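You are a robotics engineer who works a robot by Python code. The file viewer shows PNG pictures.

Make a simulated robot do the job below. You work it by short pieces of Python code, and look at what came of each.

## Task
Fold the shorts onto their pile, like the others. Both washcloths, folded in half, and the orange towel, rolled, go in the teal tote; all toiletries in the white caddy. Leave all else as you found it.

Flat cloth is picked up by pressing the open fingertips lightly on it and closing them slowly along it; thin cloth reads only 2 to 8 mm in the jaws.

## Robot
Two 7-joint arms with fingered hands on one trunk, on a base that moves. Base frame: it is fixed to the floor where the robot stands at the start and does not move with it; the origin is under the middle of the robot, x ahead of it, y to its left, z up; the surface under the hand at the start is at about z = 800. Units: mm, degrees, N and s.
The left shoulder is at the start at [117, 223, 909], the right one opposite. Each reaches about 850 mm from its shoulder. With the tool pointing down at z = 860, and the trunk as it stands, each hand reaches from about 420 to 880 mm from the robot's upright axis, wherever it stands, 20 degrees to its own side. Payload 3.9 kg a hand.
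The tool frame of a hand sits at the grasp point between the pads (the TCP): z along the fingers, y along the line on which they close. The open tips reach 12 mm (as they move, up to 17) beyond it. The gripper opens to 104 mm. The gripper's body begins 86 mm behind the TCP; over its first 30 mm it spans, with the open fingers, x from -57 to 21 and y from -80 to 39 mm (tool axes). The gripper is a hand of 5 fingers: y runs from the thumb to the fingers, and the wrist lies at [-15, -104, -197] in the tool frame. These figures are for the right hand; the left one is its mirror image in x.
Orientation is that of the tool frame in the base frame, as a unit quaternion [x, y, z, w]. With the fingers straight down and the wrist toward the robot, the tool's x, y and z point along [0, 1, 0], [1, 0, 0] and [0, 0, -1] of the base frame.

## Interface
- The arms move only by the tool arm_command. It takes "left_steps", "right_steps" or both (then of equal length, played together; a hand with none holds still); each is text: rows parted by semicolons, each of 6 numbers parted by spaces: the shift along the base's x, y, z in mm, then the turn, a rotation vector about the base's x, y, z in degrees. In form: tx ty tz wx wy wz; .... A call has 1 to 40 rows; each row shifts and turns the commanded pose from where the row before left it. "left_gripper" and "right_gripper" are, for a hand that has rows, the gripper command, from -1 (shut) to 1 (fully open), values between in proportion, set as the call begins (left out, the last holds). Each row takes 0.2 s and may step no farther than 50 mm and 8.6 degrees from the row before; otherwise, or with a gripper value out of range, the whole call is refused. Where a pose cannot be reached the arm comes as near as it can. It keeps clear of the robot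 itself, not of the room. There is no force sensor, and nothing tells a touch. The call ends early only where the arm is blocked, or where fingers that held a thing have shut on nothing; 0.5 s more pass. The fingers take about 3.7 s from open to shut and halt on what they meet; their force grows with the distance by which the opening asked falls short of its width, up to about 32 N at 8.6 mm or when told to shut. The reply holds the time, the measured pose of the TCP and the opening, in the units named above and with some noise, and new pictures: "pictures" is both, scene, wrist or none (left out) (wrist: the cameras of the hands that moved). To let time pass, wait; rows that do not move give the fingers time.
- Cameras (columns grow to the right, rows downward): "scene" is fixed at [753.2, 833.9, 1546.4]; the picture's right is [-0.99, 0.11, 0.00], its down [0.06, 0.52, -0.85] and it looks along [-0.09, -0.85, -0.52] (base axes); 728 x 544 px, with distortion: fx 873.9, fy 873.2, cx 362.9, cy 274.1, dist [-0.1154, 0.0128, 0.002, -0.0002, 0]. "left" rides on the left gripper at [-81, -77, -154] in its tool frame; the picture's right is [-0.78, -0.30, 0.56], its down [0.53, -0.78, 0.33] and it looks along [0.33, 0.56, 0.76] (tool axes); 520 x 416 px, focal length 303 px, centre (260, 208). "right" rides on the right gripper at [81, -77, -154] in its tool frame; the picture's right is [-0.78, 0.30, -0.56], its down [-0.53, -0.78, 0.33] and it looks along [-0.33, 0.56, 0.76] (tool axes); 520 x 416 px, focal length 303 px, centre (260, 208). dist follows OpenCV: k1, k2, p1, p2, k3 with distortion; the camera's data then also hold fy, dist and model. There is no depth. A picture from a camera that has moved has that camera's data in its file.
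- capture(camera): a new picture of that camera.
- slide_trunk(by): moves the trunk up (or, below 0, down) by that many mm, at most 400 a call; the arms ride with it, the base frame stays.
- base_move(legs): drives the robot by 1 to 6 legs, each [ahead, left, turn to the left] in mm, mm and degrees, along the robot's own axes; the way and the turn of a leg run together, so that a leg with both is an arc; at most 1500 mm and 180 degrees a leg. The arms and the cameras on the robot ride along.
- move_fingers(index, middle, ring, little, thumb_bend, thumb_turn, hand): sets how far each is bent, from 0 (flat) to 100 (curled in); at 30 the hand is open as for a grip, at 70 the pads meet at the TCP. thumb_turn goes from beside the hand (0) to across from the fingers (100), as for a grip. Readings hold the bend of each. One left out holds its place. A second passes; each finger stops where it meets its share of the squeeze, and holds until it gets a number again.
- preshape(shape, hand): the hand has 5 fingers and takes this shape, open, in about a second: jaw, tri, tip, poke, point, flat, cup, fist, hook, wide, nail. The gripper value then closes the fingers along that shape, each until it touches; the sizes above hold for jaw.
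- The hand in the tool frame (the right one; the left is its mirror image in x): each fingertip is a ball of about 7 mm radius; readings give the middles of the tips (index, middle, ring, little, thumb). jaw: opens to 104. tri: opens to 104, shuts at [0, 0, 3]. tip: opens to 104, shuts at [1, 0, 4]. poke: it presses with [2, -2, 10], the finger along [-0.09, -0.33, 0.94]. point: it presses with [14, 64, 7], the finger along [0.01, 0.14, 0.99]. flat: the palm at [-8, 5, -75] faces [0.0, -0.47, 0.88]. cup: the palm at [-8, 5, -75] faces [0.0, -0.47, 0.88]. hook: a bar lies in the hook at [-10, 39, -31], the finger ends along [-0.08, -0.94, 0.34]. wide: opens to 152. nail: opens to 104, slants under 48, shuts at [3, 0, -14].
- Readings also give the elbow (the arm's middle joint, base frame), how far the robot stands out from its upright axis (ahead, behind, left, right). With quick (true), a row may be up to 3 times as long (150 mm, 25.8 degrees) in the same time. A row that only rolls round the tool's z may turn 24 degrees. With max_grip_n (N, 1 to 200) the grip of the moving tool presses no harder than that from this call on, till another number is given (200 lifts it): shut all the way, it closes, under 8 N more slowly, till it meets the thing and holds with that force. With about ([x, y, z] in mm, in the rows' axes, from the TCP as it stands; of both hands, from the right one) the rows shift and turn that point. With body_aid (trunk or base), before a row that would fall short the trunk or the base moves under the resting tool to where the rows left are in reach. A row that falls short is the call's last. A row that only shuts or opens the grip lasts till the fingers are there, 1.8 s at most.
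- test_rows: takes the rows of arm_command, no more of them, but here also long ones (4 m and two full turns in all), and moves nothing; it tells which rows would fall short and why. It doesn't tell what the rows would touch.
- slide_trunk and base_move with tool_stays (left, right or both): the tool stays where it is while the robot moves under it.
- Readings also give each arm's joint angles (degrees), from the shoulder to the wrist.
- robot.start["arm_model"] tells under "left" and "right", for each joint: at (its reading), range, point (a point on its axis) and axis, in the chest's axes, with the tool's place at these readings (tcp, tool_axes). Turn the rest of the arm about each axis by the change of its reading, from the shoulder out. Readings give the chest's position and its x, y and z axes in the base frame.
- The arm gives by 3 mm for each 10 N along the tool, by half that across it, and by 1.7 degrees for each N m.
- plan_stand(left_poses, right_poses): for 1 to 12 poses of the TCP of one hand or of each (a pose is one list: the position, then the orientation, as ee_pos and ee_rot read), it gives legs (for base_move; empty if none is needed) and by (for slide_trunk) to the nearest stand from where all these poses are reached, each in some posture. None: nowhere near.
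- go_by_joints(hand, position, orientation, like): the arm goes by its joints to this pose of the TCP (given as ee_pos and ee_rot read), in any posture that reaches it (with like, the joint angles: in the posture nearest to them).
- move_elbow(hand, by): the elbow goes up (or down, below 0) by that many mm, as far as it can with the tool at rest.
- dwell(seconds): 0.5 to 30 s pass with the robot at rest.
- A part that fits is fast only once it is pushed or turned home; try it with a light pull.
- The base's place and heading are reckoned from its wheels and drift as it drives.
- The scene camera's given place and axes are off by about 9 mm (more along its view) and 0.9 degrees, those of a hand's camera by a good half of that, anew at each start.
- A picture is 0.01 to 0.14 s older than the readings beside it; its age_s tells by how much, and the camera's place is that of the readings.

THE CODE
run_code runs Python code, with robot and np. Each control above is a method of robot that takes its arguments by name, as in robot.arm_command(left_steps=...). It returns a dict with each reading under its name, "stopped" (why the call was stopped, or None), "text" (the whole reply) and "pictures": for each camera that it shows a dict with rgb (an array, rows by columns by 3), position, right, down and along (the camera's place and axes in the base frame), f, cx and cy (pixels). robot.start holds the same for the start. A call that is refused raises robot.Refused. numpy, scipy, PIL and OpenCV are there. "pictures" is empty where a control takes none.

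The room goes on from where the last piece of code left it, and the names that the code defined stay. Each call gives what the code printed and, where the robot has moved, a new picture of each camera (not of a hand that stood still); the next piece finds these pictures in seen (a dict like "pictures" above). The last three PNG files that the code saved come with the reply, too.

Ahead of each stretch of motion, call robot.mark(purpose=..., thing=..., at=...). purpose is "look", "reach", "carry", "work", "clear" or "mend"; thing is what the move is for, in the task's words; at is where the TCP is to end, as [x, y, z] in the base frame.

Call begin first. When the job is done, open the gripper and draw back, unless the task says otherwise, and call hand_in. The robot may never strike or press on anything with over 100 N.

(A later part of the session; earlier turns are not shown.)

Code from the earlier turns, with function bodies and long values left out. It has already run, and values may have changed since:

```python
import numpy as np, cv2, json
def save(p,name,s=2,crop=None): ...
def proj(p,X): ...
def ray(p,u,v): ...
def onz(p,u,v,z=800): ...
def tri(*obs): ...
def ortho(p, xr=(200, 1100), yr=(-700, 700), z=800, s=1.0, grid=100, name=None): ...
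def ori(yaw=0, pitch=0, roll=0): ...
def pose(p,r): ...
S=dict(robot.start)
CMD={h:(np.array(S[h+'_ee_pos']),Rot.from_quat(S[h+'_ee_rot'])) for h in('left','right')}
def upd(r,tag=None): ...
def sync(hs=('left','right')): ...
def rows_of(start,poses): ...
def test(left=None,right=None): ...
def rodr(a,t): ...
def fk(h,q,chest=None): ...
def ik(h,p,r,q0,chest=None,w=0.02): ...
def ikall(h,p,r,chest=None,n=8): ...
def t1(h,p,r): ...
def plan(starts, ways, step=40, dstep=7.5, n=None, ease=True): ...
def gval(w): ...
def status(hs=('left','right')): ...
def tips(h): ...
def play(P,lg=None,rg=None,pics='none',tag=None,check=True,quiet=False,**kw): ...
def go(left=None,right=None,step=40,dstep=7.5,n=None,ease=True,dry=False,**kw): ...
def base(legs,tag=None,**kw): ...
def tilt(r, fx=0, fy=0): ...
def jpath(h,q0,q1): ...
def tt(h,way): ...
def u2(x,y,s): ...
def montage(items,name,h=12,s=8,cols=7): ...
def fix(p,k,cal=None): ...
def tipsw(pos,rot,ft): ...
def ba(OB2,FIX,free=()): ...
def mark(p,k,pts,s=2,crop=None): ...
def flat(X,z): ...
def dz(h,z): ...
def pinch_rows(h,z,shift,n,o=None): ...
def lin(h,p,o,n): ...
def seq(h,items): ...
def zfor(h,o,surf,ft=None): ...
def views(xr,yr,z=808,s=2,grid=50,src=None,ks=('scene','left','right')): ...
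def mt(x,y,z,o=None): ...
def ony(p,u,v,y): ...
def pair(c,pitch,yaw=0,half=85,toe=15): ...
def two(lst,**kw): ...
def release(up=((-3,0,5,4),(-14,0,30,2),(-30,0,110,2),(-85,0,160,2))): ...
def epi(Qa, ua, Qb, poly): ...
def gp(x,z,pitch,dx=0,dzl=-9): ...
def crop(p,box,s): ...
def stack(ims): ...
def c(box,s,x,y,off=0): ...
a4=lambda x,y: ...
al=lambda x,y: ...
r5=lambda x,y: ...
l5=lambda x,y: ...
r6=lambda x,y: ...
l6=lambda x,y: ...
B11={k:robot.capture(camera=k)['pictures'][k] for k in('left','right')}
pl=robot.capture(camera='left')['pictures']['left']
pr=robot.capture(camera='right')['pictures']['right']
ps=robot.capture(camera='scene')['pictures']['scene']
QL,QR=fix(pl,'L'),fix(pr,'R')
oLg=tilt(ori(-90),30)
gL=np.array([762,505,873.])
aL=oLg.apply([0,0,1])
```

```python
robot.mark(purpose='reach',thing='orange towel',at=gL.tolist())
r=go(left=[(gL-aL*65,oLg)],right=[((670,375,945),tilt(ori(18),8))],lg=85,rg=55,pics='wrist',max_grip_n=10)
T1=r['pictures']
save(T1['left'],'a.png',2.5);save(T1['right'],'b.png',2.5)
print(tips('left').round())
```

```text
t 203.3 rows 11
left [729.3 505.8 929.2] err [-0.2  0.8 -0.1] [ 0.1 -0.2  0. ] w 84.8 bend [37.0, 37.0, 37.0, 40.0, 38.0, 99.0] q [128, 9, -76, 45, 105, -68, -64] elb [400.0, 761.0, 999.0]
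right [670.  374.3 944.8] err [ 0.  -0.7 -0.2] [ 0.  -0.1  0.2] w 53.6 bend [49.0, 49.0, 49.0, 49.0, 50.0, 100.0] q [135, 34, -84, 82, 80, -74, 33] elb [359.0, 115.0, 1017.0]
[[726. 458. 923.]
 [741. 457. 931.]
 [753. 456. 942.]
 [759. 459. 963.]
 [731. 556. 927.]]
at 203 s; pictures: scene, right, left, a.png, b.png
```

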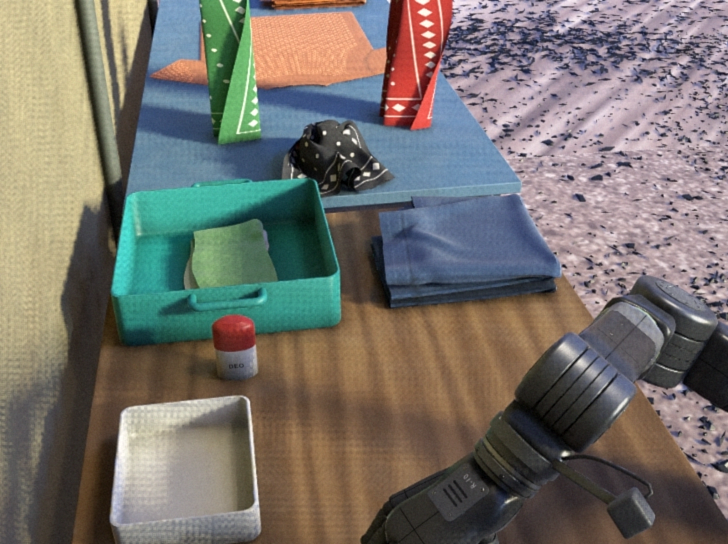

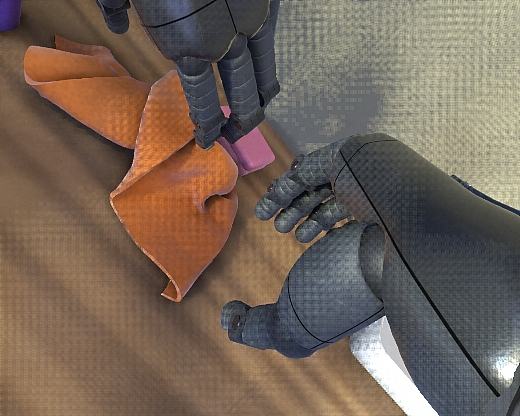

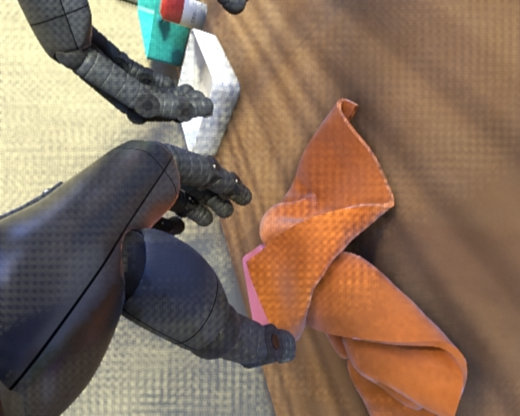

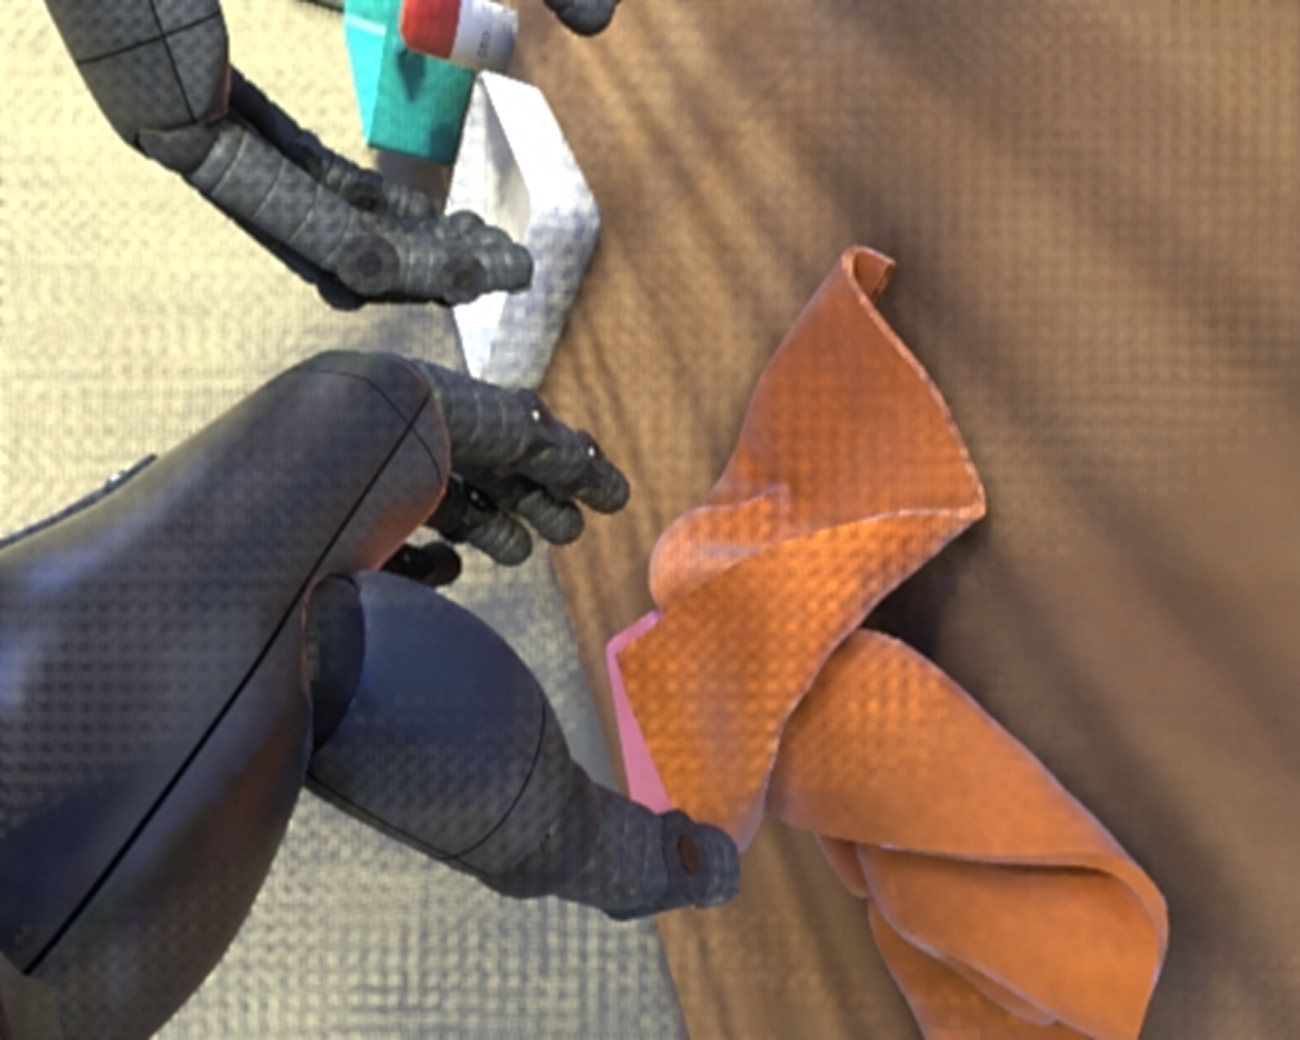

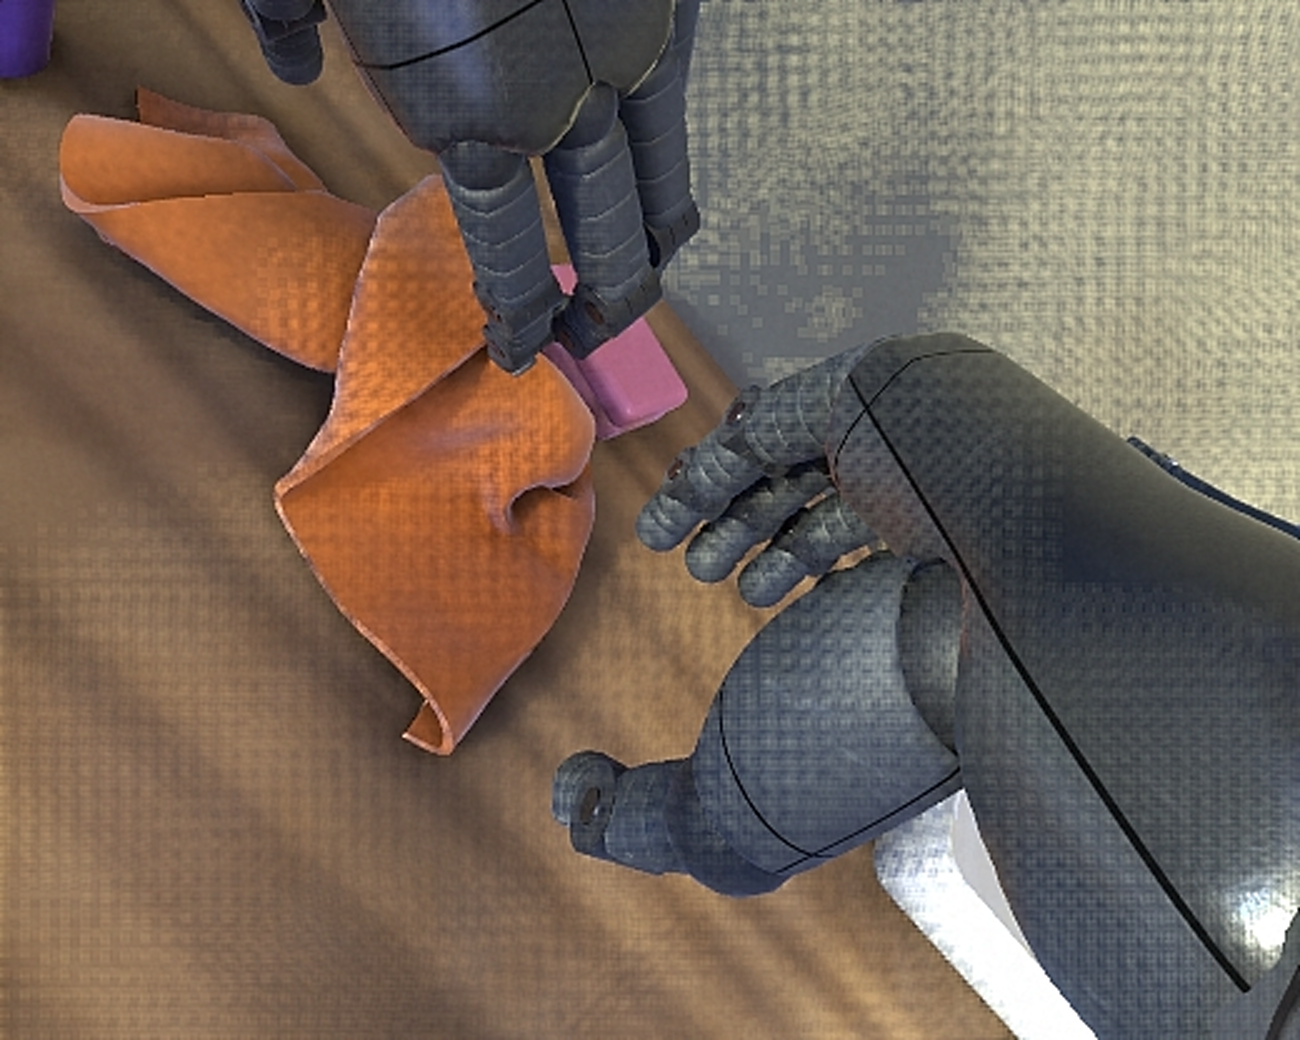

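```python
L1,R1=fix(T1['left'],'L'),fix(T1['right'],'R')
f=lambda q,u,v:(q,u/2.5,v/2.5)
print('B',tri(f(QL,862,370),f(QR,553,487),f(L1,617,655)))
print('V',tri(f(QL,1095,592),f(QR,300,665),f(L1,983,512),f(R1,277,493)))
print('A',tri(f(QR,412,890),f(L1,894,264),f(R1,403,735)))
print('Atip',tri(f(QR,445,907),f(L1,848,250),f(R1,447,752)))
print('B2',tri(f(QL,768,490),f(QR,455,383),f(R1,440,175),f(L1,735,855)))
print('C',tri(f(QL,722,742),f(QR,193,295),f(R1,138,90)))
print('D',tri(f(QL,780,755),f(QR,158,337),f(R1,75,115)))
# edge V-B and fold silhouette
edgeR=[(277,493),(330,460),(380,420),(440,378),(490,345)]
edgeL=[(983,512),(920,510),(850,520),(780,540),(720,570),(665,612),(617,655)]
for u in edgeL[1:-1]: print('edge',u,epi(L1,np.array(u)/2.5,R1,np.array(edgeR)/2.5))
silR=[(277,493),(315,440),(335,395),(345,330),(360,270),(378,213),(440,175)]
silL=[(983,512),(920,565),(870,612),(825,665),(785,725),(768,790),(735,855)]
for u in silL[1:-1]: print('sil',u,epi(L1,np.array(u)/2.5,R1,np.array(silR)/2.5))
eR=[(277,493),(300,548),(330,598),(380,648),(420,683),(440,712),(447,752)]
eL=[(983,512),(972,460),(945,405),(910,350),(875,305),(855,280),(848,250)]
for u in eL[1:-1]: print('eA',u,epi(L1,np.array(u)/2.5,R1,np.array(eR)/2.5))
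```

```text
B (array([793.2, 472.7, 894.5]), [1.1, 1.1, 2.1])
V (array([703.4, 480.2, 799. ]), [1.2, 1.1, 1.1, 1.3])
A (array([677.3, 379.6, 795. ]), [1.5, 0.5, 1.4])
Atip (array([681. , 365.2, 804. ]), [1.8, 2.9, 1.1])
B2 (array([816. , 541.4, 867.4]), [2.9, 0.1, 3.3, 3.5])
C (array([782.3, 653.5, 802.1]), [0.8, 1.2, 0.6])
D (array([725.4, 617.6, 837.3]), [0.8, 1.4, 0.9])
edge (920, 510) (array([708.7, 476.7, 822.2]), 0.1, array([126., 188.]))
edge (850, 520) (array([717.8, 473.9, 844. ]), 0.0, array([144., 175.]))
edge (780, 540) (array([730.6, 471.8, 862.9]), 0.1, array([163., 160.]))
edge (720, 570) (array([748.5, 470.4, 875.7]), 0.1, array([184., 146.]))
edge (665, 612) (array([766.1, 471.2, 883.8]), 5.1, array([196., 138.]))
sil (920, 565) (array([722.8, 488.5, 818. ]), 0.0, array([127., 174.]))
sil (870, 612) (array([733.5, 498.5, 838.2]), 0.1, array([135., 150.]))
sil (825, 665) (array([741.7, 511.1, 858.5]), 0.0, array([140., 124.]))
sil (785, 725) (array([754.2, 522.8, 871.8]), 0.0, array([146., 100.]))
sil (768, 790) (array([773.4, 534.9, 872.1]), 0.0, array([152.,  84.]))
eA (972, 460) (array([698.1, 463.1, 796.7]), 0.0, array([119., 216.]))
eA (945, 405) (array([689.1, 447. , 806.6]), 0.0, array([127., 230.]))
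eA (910, 350) (array([676.8, 437.2, 827.4]), 0.0, array([131., 238.]))
eA (875, 305) (array([665. , 435.6, 851.4]), 0.0, array([132., 239.]))
eA (855, 280) (array([659. , 435.2, 863.7]), 0.0, array([131., 238.]))
at 203 s; pictures: none, as the robot has not moved
```

```python
gL=np.array([766,502,872.])
print(tt('left',[(gL,oLg),((735,570,880),tilt(ori(-65),15))]))
go(left=[(gL,oLg)],step=25)
robot.mark(purpose='work',thing='orange towel',at=[735,570,880])
r=play({'left':[CMD['left']]*14},lg=0,max_grip_n=10,pics='wrist')
save(r['pictures']['left'],'a.png',2);save(robot.capture(camera='right')['pictures']['right'],'b.png',2)
```

```text
every row is in reach
t 204.6 rows 4
left [766.6 502.1 870.8] err [ 0.6  0.1 -1.2] [ 0.1 -0.2 -0.1] w 84.8 bend [37.0, 37.0, 37.0, 40.0, 38.0, 99.0] q [122, 2, -75, 31, 104, -66, -74] elb [409.0, 725.0, 969.0]
t 210.7 rows 14
left [766.6 502.  871.1] err [ 0.6  0.  -0.9] [ 0.1 -0.2 -0.1] w 0.0 bend [68.0, 70.0, 72.0, 72.0, 67.0, 100.0] q [122, 2, -75, 31, 104, -66, -74] elb [409.0, 726.0, 969.0]
at 211 s; pictures: scene, left, a.png, b.png
```

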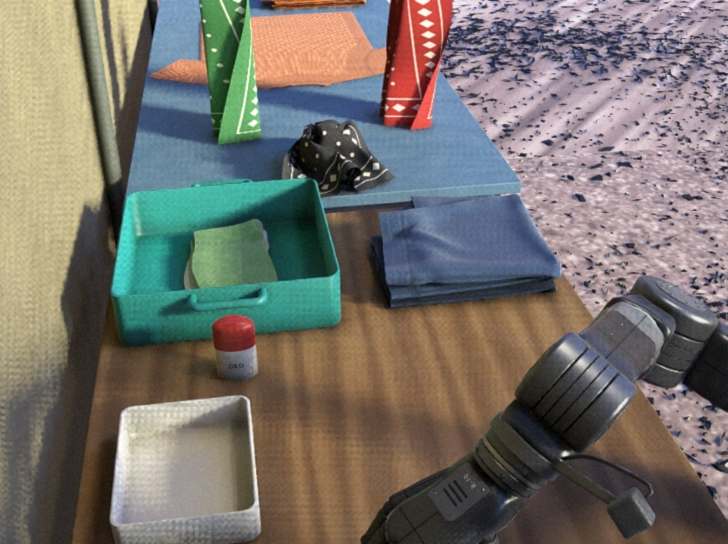

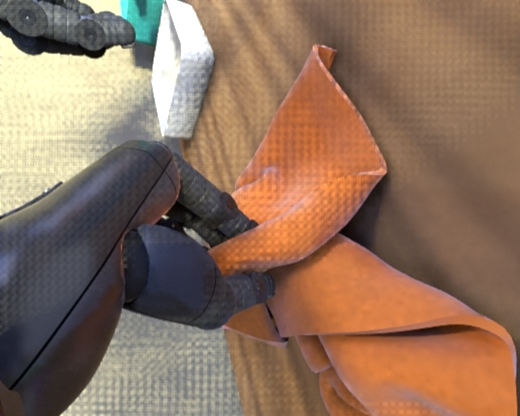

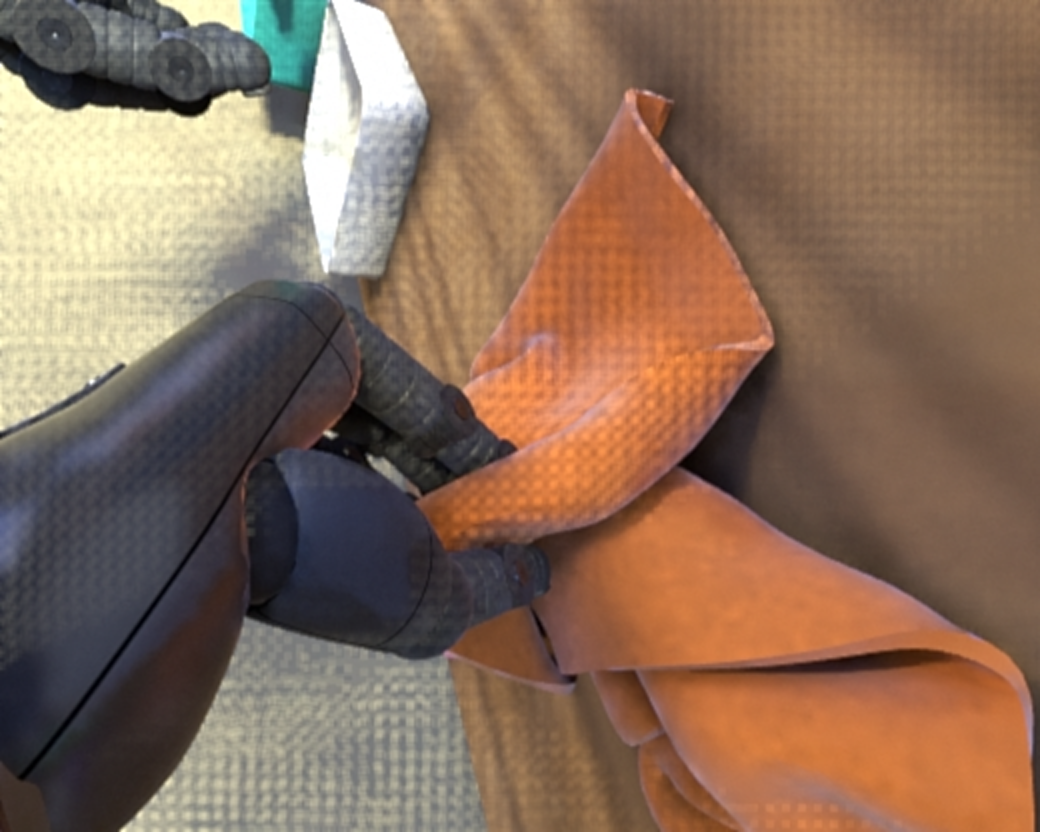

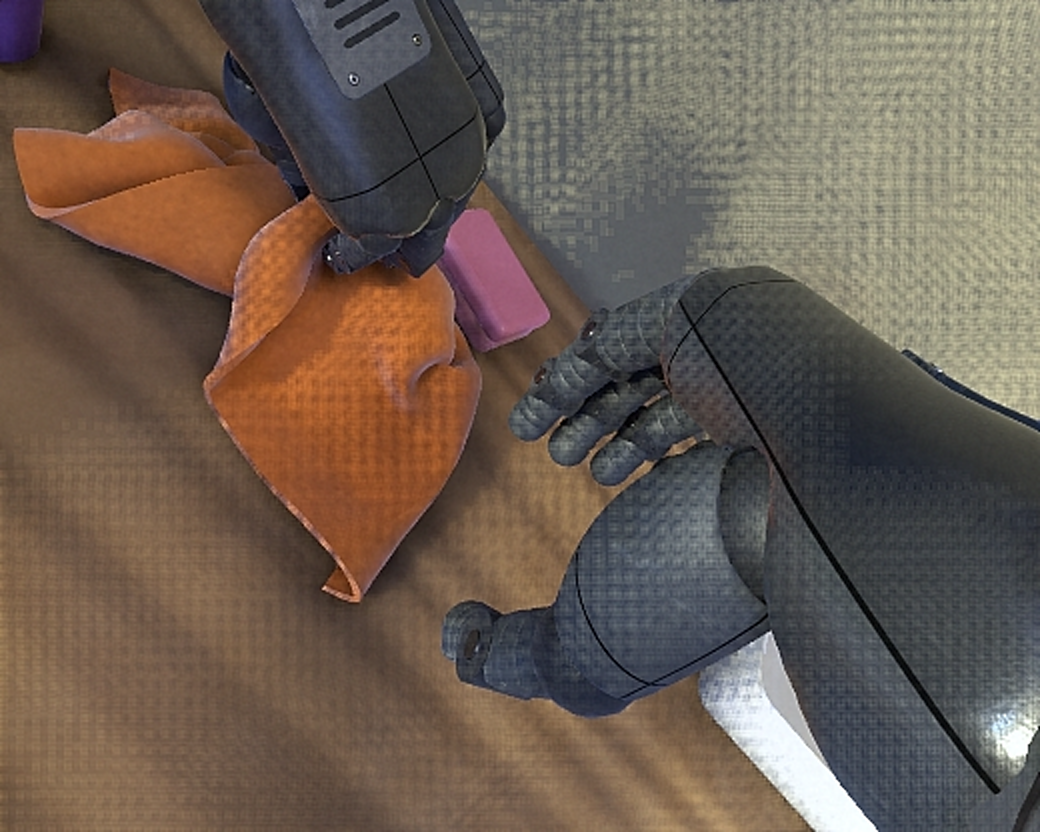

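```python
robot.mark(purpose='work',thing='orange towel',at=[718,562,892])
r=go(left=[((748,532,890),tilt(ori(-72),21)),((718,562,892),tilt(ori(-50),12))],step=25,dstep=6.5,pics='wrist')
T2={'left':r['pictures']['left'],'right':robot.capture(camera='right')['pictures']['right']}
save(T2['left'],'a.png',2.5);save(T2['right'],'b.png',2.5)
```

```text
t 213.0 rows 8
left [718.  562.2 890.9] err [ 0.   0.2 -1.1] [ 0.  -0.2 -0. ] w 0.0 bend [70.0, 70.0, 72.0, 72.0, 70.0, 100.0] q [129, 21, -87, 62, 99, -59, -12] elb [385.0, 830.0, 996.0]
at 213 s; pictures: scene, left, a.png, b.png
```

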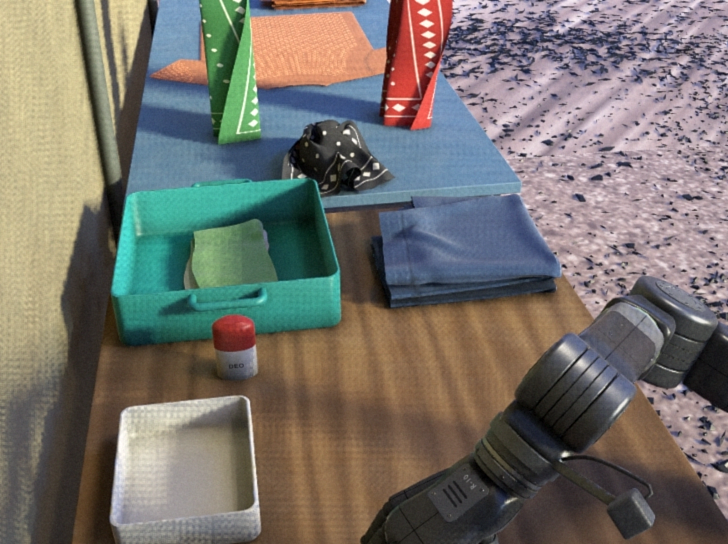

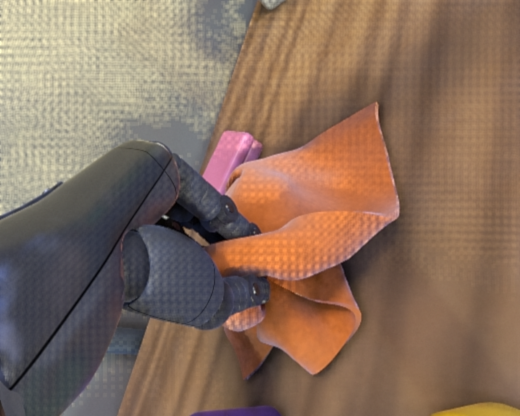

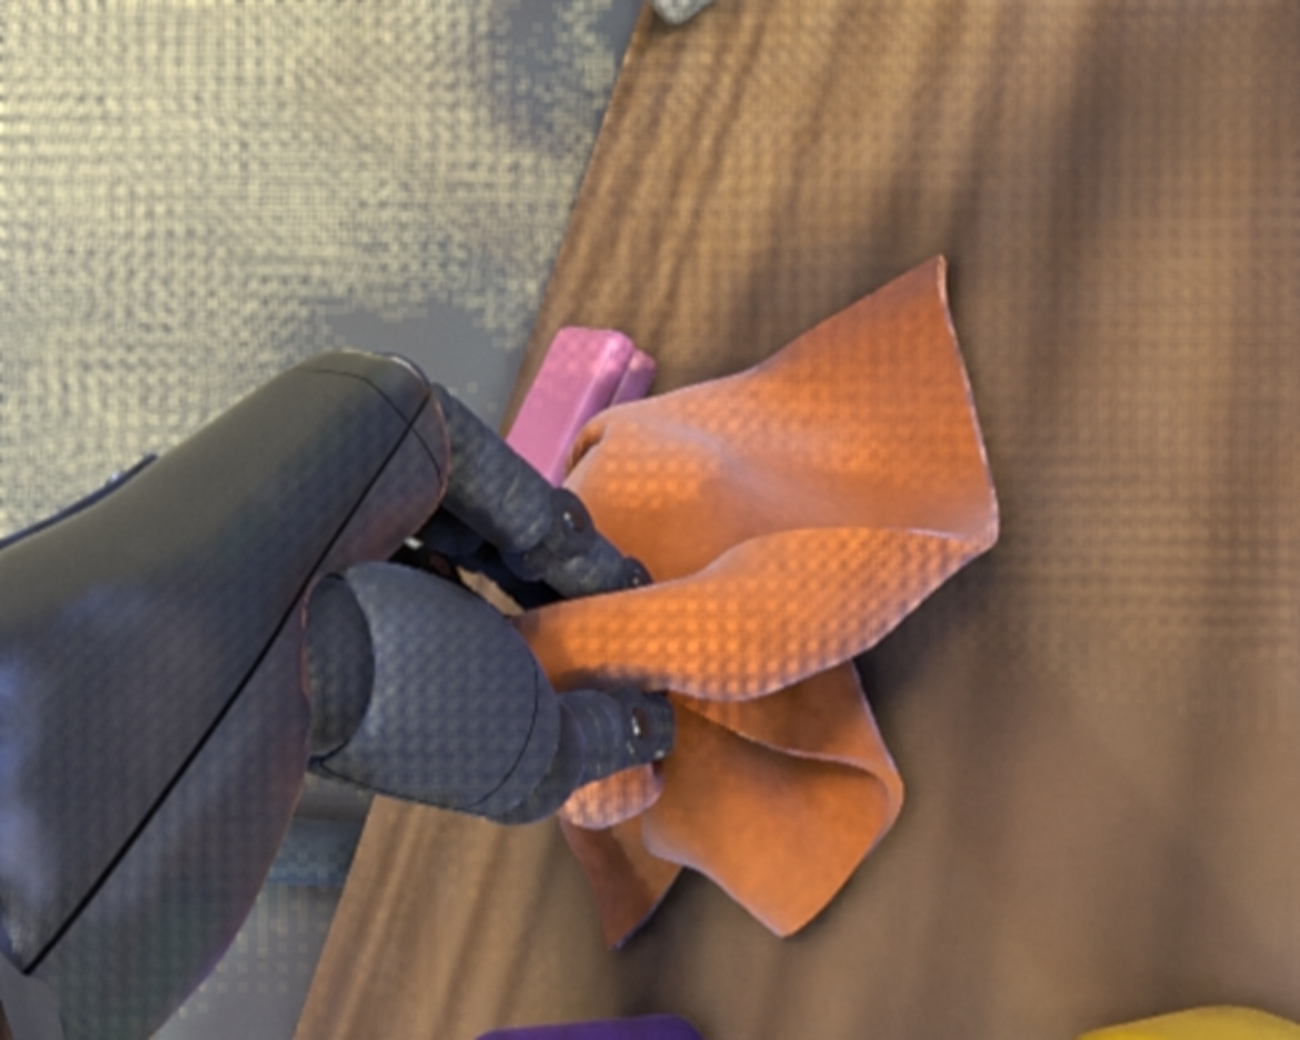

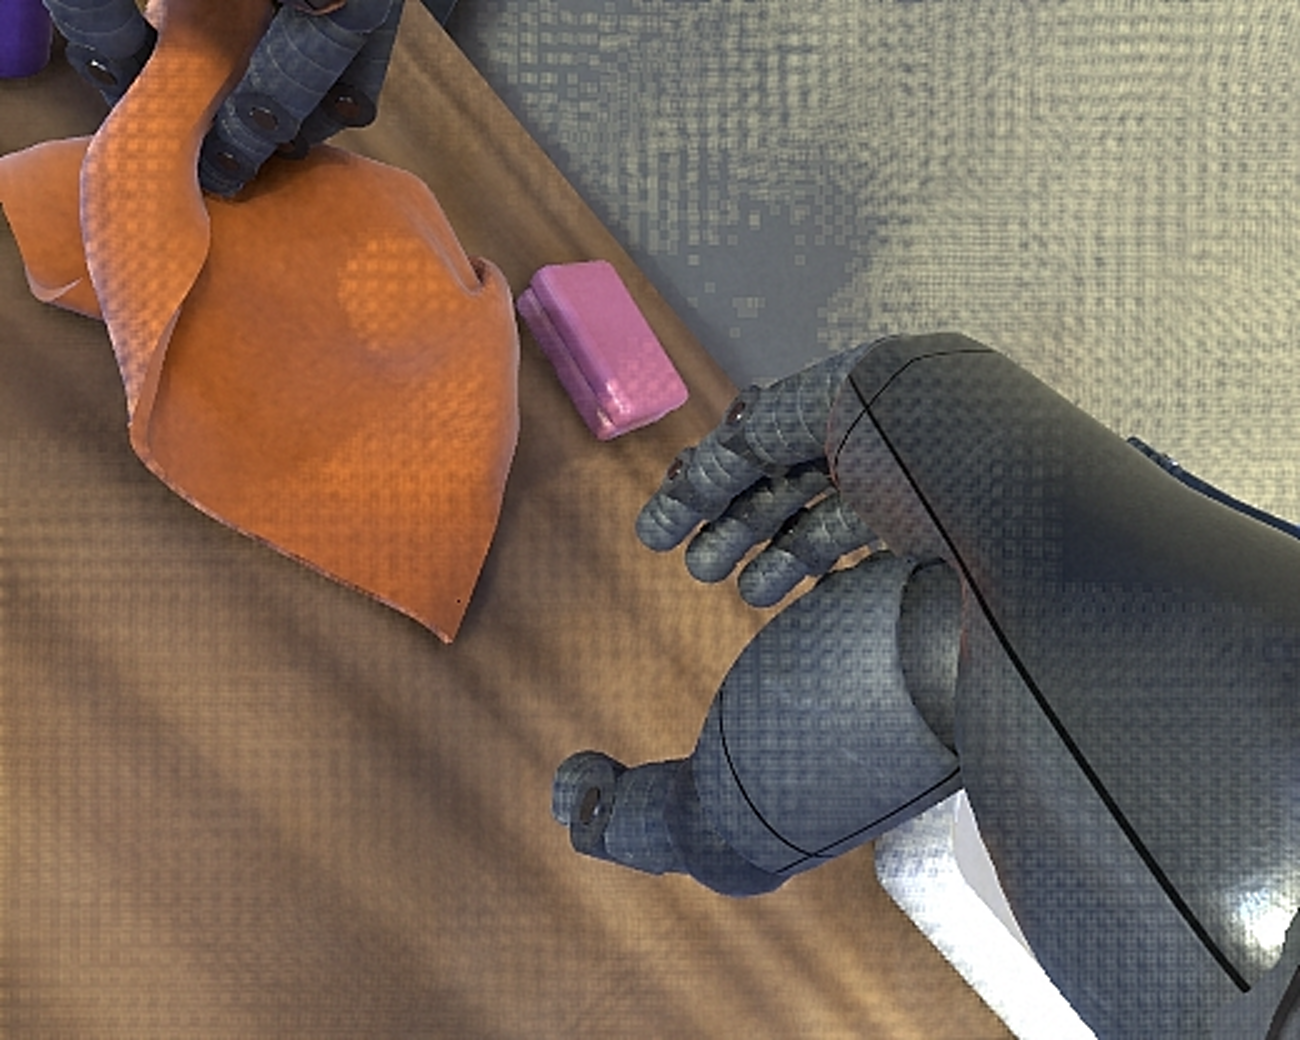

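```python
L2,R2=fix(T2['left'],'L'),fix(T2['right'],'R')
print('A',tri(f(L2,942,256),f(R2,450,641)),onz(L2,942/2.5,256/2.5,803).round(),onz(R2,450/2.5,641/2.5,803).round())
print('V',tri(f(L2,996,540),f(R2,140,455)))
for u in [(955,340),(975,420),(992,490)]: print('edge',onz(L2,u[0]/2.5,u[1]/2.5,803).round())
for u in [(390,600),(300,560),(220,520),(160,478)]: print('edgeR',onz(R2,u[0]/2.5,u[1]/2.5,803).round())
lR=[(450,641),(480,565),(500,505),(517,430),(519,340),(505,280)]
for u in [(880,290),(820,322),(760,368),(690,388),(620,408)]: print('long',epi(L2,np.array(u)/2.5,R2,np.array(lR)/2.5))
print('soap',tri(f(L2,563,328),f(R2,688,395)),tri(f(L2,625,335),f(R2,618,420)),tri(f(L2,655,362),f(R2,605,438)))
print([onz(R2,u/2.5,v/2.5,830).round() for u,v in[(688,395),(618,420),(535,272),(608,260)]])
```

```text
A (array([713.9, 394.4, 800.7]), [0.3, 0.3]) [712. 396. 803.] [713. 395. 803.]
V (array([665. , 509.2, 823.1]), [0.5, 0.5])
edge [700. 432. 803.]
edge [688. 463. 803.]
edge [678. 487. 803.]
edgeR [706. 423. 803.]
edgeR [690. 455. 803.]
edgeR [679. 483. 803.]
edgeR [674. 506. 803.]
long (array([736.3, 403.6, 801.7]), 0.1, array([188., 237.]))
long (array([759.1, 414.7, 805.1]), 0.0, array([195., 216.]))
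long (array([789.9, 428.4, 800.8]), 0.0, array([202., 195.]))
long (array([802.7, 448. , 824.7]), 0.1, array([207., 168.]))
long (array([804.3, 471.2, 854.9]), 0.1, array([208., 137.]))
soap (array([911.7, 401.9, 831.3]), [0.1, 0.1]) (array([851. , 417.5, 831.2]), [0.7, 0.7]) (array([865.8, 413.8, 801.3]), [1.0, 1.0])
[array([913., 402., 830.]), array([851., 417., 830.]), array([877., 503., 830.]), array([937., 490., 830.])]
at 213 s; pictures: none, as the robot has not moved
```

```python
oA=ori(21,-1);gA=np.array([733,436,812.])
robot.mark(purpose='reach',thing='orange towel',at=gA.tolist())
r=go(right=[((722,424,870),ori(21,1)),(gA+[0,0,12],oA)],step=35,rg=50,max_grip_n=10)
r=play({'right':seq('right',[(gA,oA,2)])},pics='wrist')
save(r['pictures']['right'],'a.png',2);save(robot.capture(camera='left')['pictures']['left'],'b.png',2)
print(tips('right').round())
```

```text
t 214.6 rows 6
right [732.5 435.9 824.2] err [-0.5 -0.1  0.2] [ 0.1 -0.1  0. ] w 50.0 bend [50.0, 51.0, 50.0, 50.0, 50.0, 100.0] q [123, 19, -87, 60, 82, -67, 24] elb [409.0, 196.0, 967.0]
t 215.5 rows 2
right [732.9 435.8 815. ] err [-0.1 -0.2  3. ] [ 0.3 -0.5  0. ] w 50.4 bend [50.0, 51.0, 50.0, 50.0, 50.0, 100.0] q [122, 20, -87, 61, 80, -66, 24] elb [409.0, 194.0, 962.0]
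[[760. 452. 811.]
 [766. 437. 810.]
 [773. 422. 815.]
 [781. 408. 827.]
 [702. 424. 813.]]
at 216 s; pictures: scene, right, a.png, b.png
```

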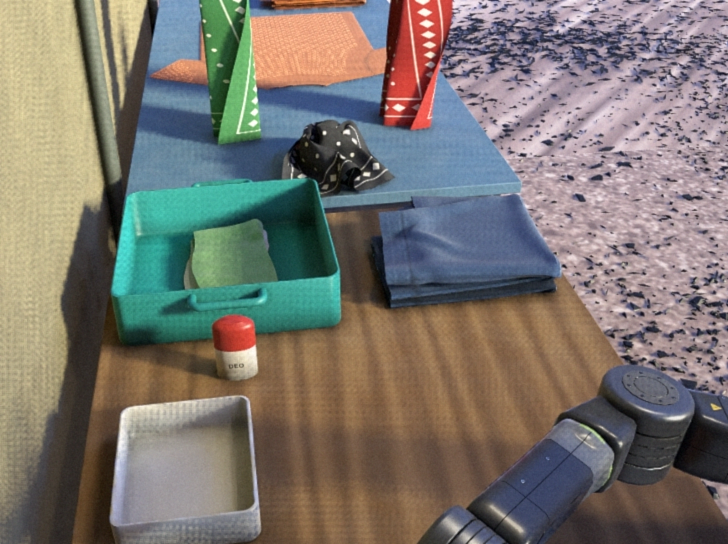

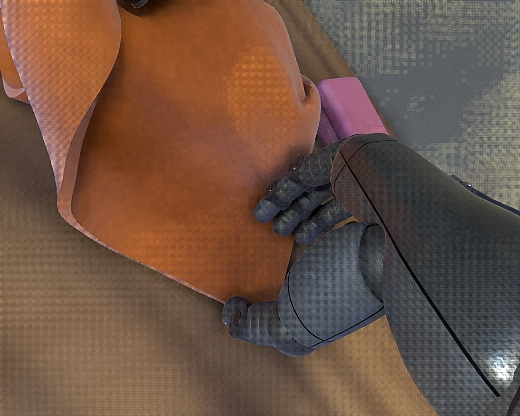

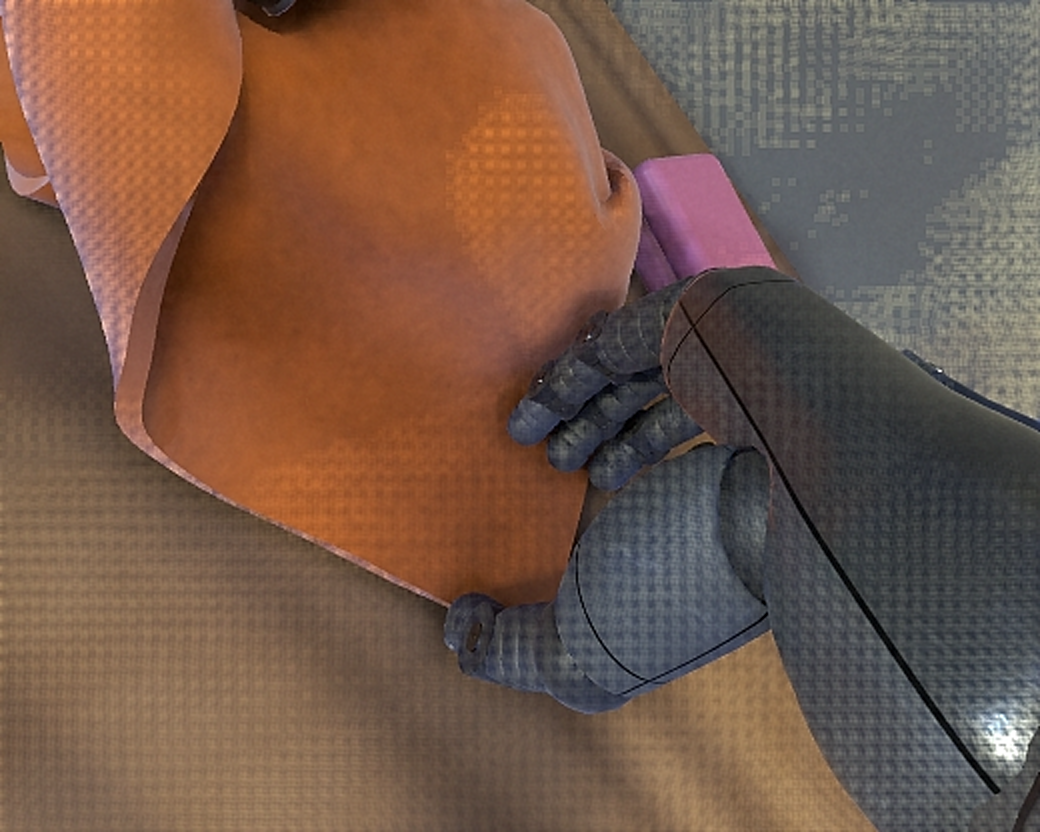

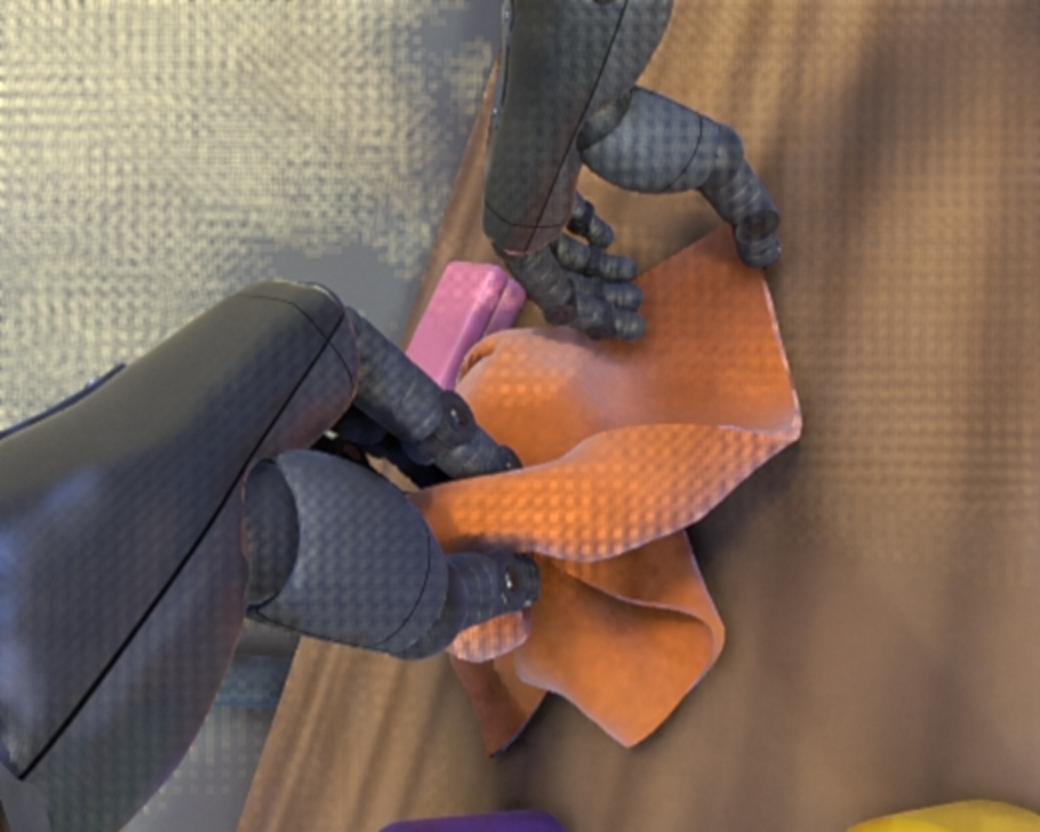

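```python
robot.mark(purpose='work',thing='orange towel',at=[700,410,900])
r=play({'right':pinch_rows('right',811.5,(7,3),10,ori(21,-3.5))},rg=0,max_grip_n=10)
r=go(right=[((728,432,840),ori(20,2)),((700,410,900),tilt(ori(18),10))],left=[((712,565,902),tilt(ori(-44),12)),((690,572,935),tilt(ori(-30),12))],step=22,pics='wrist')
save(r['pictures']['right'],'a.png',2);save(r['pictures']['left'],'b.png',2)
```

```text
t 218.1 rows 10
right [740.7 439.7 815.4] err [0.7 0.7 3.9] [ 0.1 -0.4  0. ] w 0.0 bend [69.0, 71.0, 72.0, 72.0, 70.0, 100.0] q [122, 16, -86, 54, 82, -69, 20] elb [414.0, 217.0, 963.0]
t 220.0 rows 6
left [689.9 572.8 934.2] err [-0.1  0.8 -0.8] [ 0.1 -0.1  0.3] w 0.0 bend [70.0, 69.0, 72.0, 72.0, 70.0, 100.0] q [138, 25, -92, 75, 88, -61, 22] elb [362.0, 851.0, 1035.0]
right [699.8 409.7 899.9] err [-0.2 -0.3 -0.1] [-0.1  0.  -0.2] w 0.0 bend [69.0, 70.0, 72.0, 72.0, 70.0, 100.0] q [131, 30, -87, 80, 74, -68, 37] elb [379.0, 140.0, 1001.0]
at 220 s; pictures: scene, right, left, a.png, b.png
```

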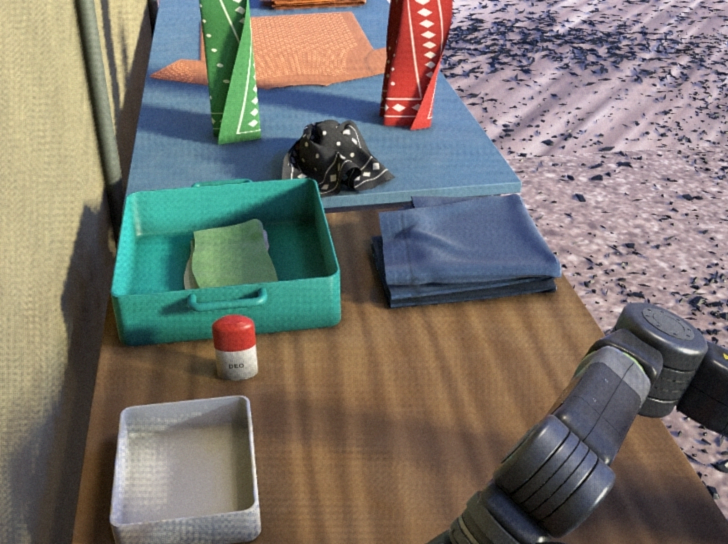

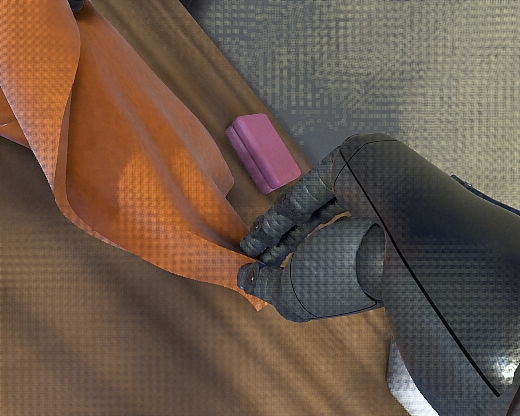

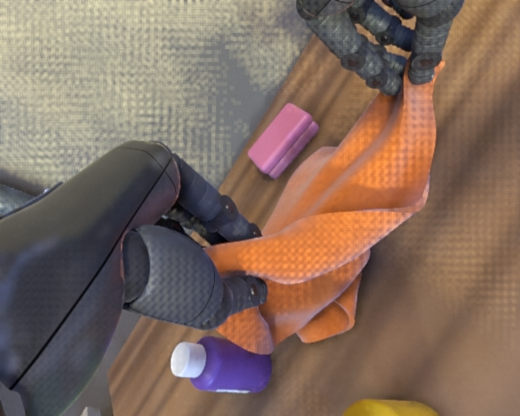

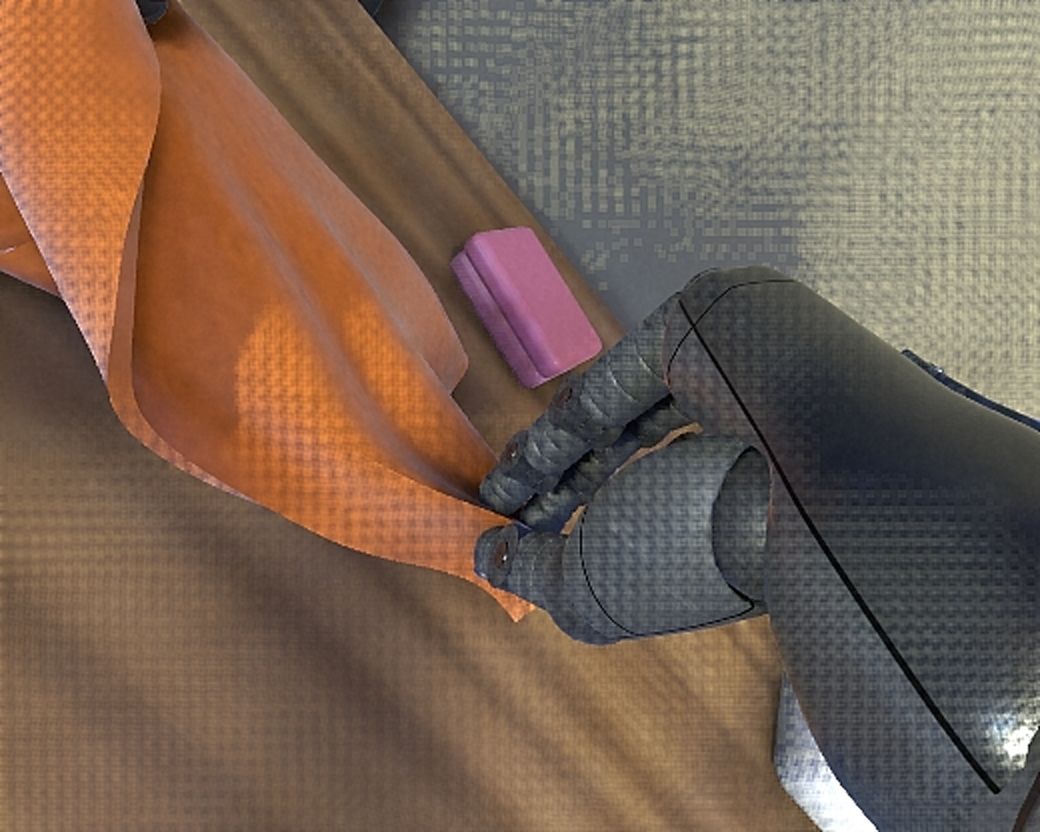

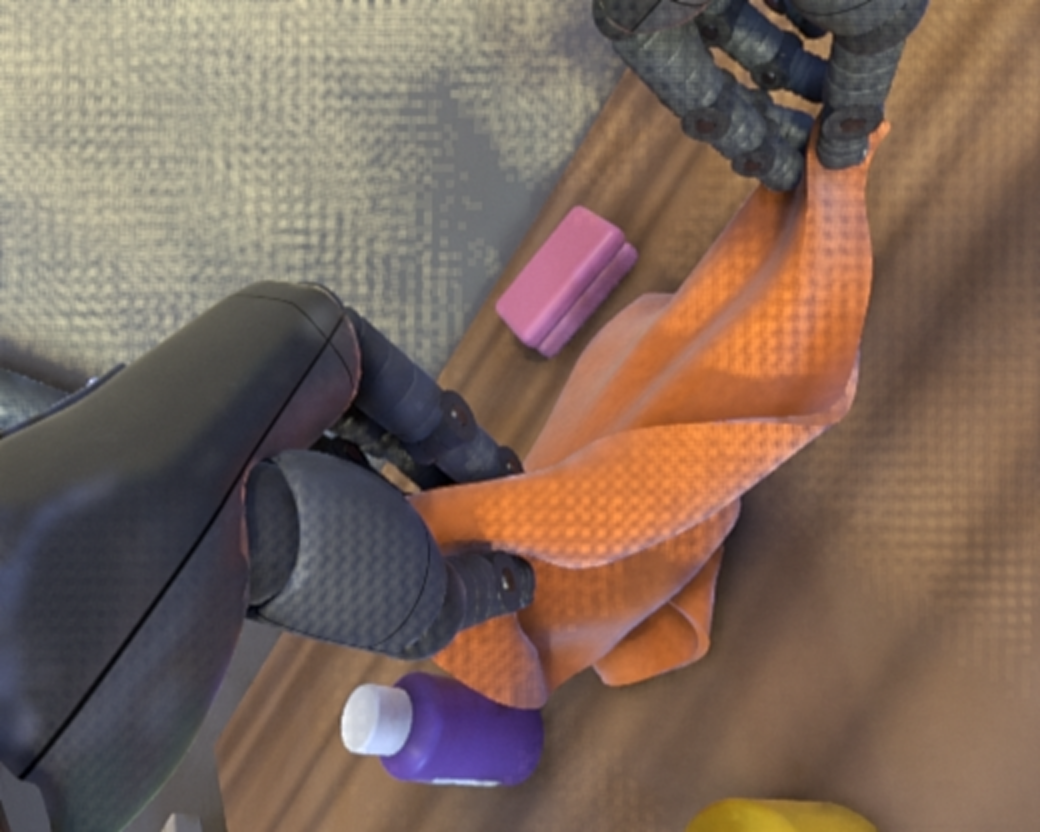

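```python
Lw,Rw=two([((695,465,1030),16),((690,435,1170),30),((670,415,1290),42)],half=92,toe=17)
Rw=[(p-np.array([0,0,d]),o) for (p,o),d in zip(Rw,(20,15,12))]
P=go(left=Lw,right=Rw,dry=True,step=35)
print(S.keys())
print(S['chest position'],S.get('robot stands out'))
```

```text
every row is in reach
left fingertips at the last pose, as now bent (base frame): [[673.0, 500.0, 1287.0], [681.0, 516.0, 1291.0], [676.0, 533.0, 1295.0], [672.0, 546.0, 1308.0], [663.0, 517.0, 1277.0]]
right fingertips at the last pose, as now bent (base frame): [[676.0, 330.0, 1277.0], [679.0, 314.0, 1281.0], [675.0, 297.0, 1283.0], [671.0, 283.0, 1297.0], [665.0, 318.0, 1268.0]]
dict_keys(['stopped', 'text', 'time_s', 'left_ee_pos', 'left_ee_rot', 'left_width', 'left_shape', 'left_bend', 'left_fingertips', 'left_joint angles', 'left_elbow', 'right_ee_pos', 'right_ee_rot', 'right_width', 'right_shape', 'right_bend', 'right_fingertips', 'right_joint angles', 'right_elbow', 'trunk travel left (down, up)', 'robot x, y, heading', 'stands out', 'chest position', 'chest axes', 'pictures', 'arm_model', "left joints allow a turn about the tool's z of", "right joints allow a turn about the tool's z of"])
[60.1, 500.6, 919.9] None
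at 220 s; pictures: scene
```

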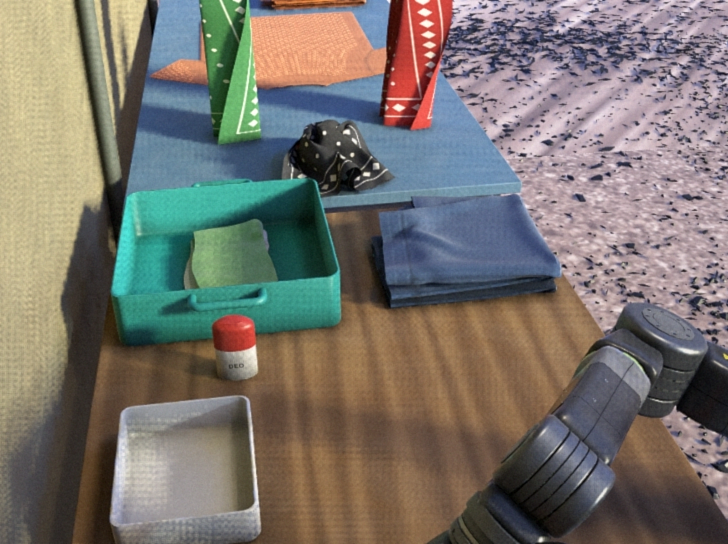

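```python
robot.mark(purpose='carry',thing='orange towel',at=[670,415,1290])
r=go(left=Lw,right=Rw,step=32,pics='both')
save(r['pictures']['right'],'a.png',2);save(r['pictures']['left'],'b.png',2)
```

```text
t 223.2 rows 14
left [ 670.5  506.7 1289. ] err [ 0.5 -0.3 -1. ] [0.3 0.3 0.3] w 0.0 bend [69.0, 67.0, 72.0, 72.0, 69.0, 100.0] q [163, -6, -84, 24, 81, -63, 13] elb [293.0, 678.0, 1158.0]
right [ 671.   322.6 1277.5] err [ 1.  -0.4 -0.5] [-0.   0.3  0.1] w 0.0 bend [67.0, 70.0, 72.0, 72.0, 70.0, 100.0] q [158, 25, -76, 51, 76, -68, 10] elb [310.0, 164.0, 1129.0]
at 224 s; pictures: scene, right, left, a.png, b.png
```

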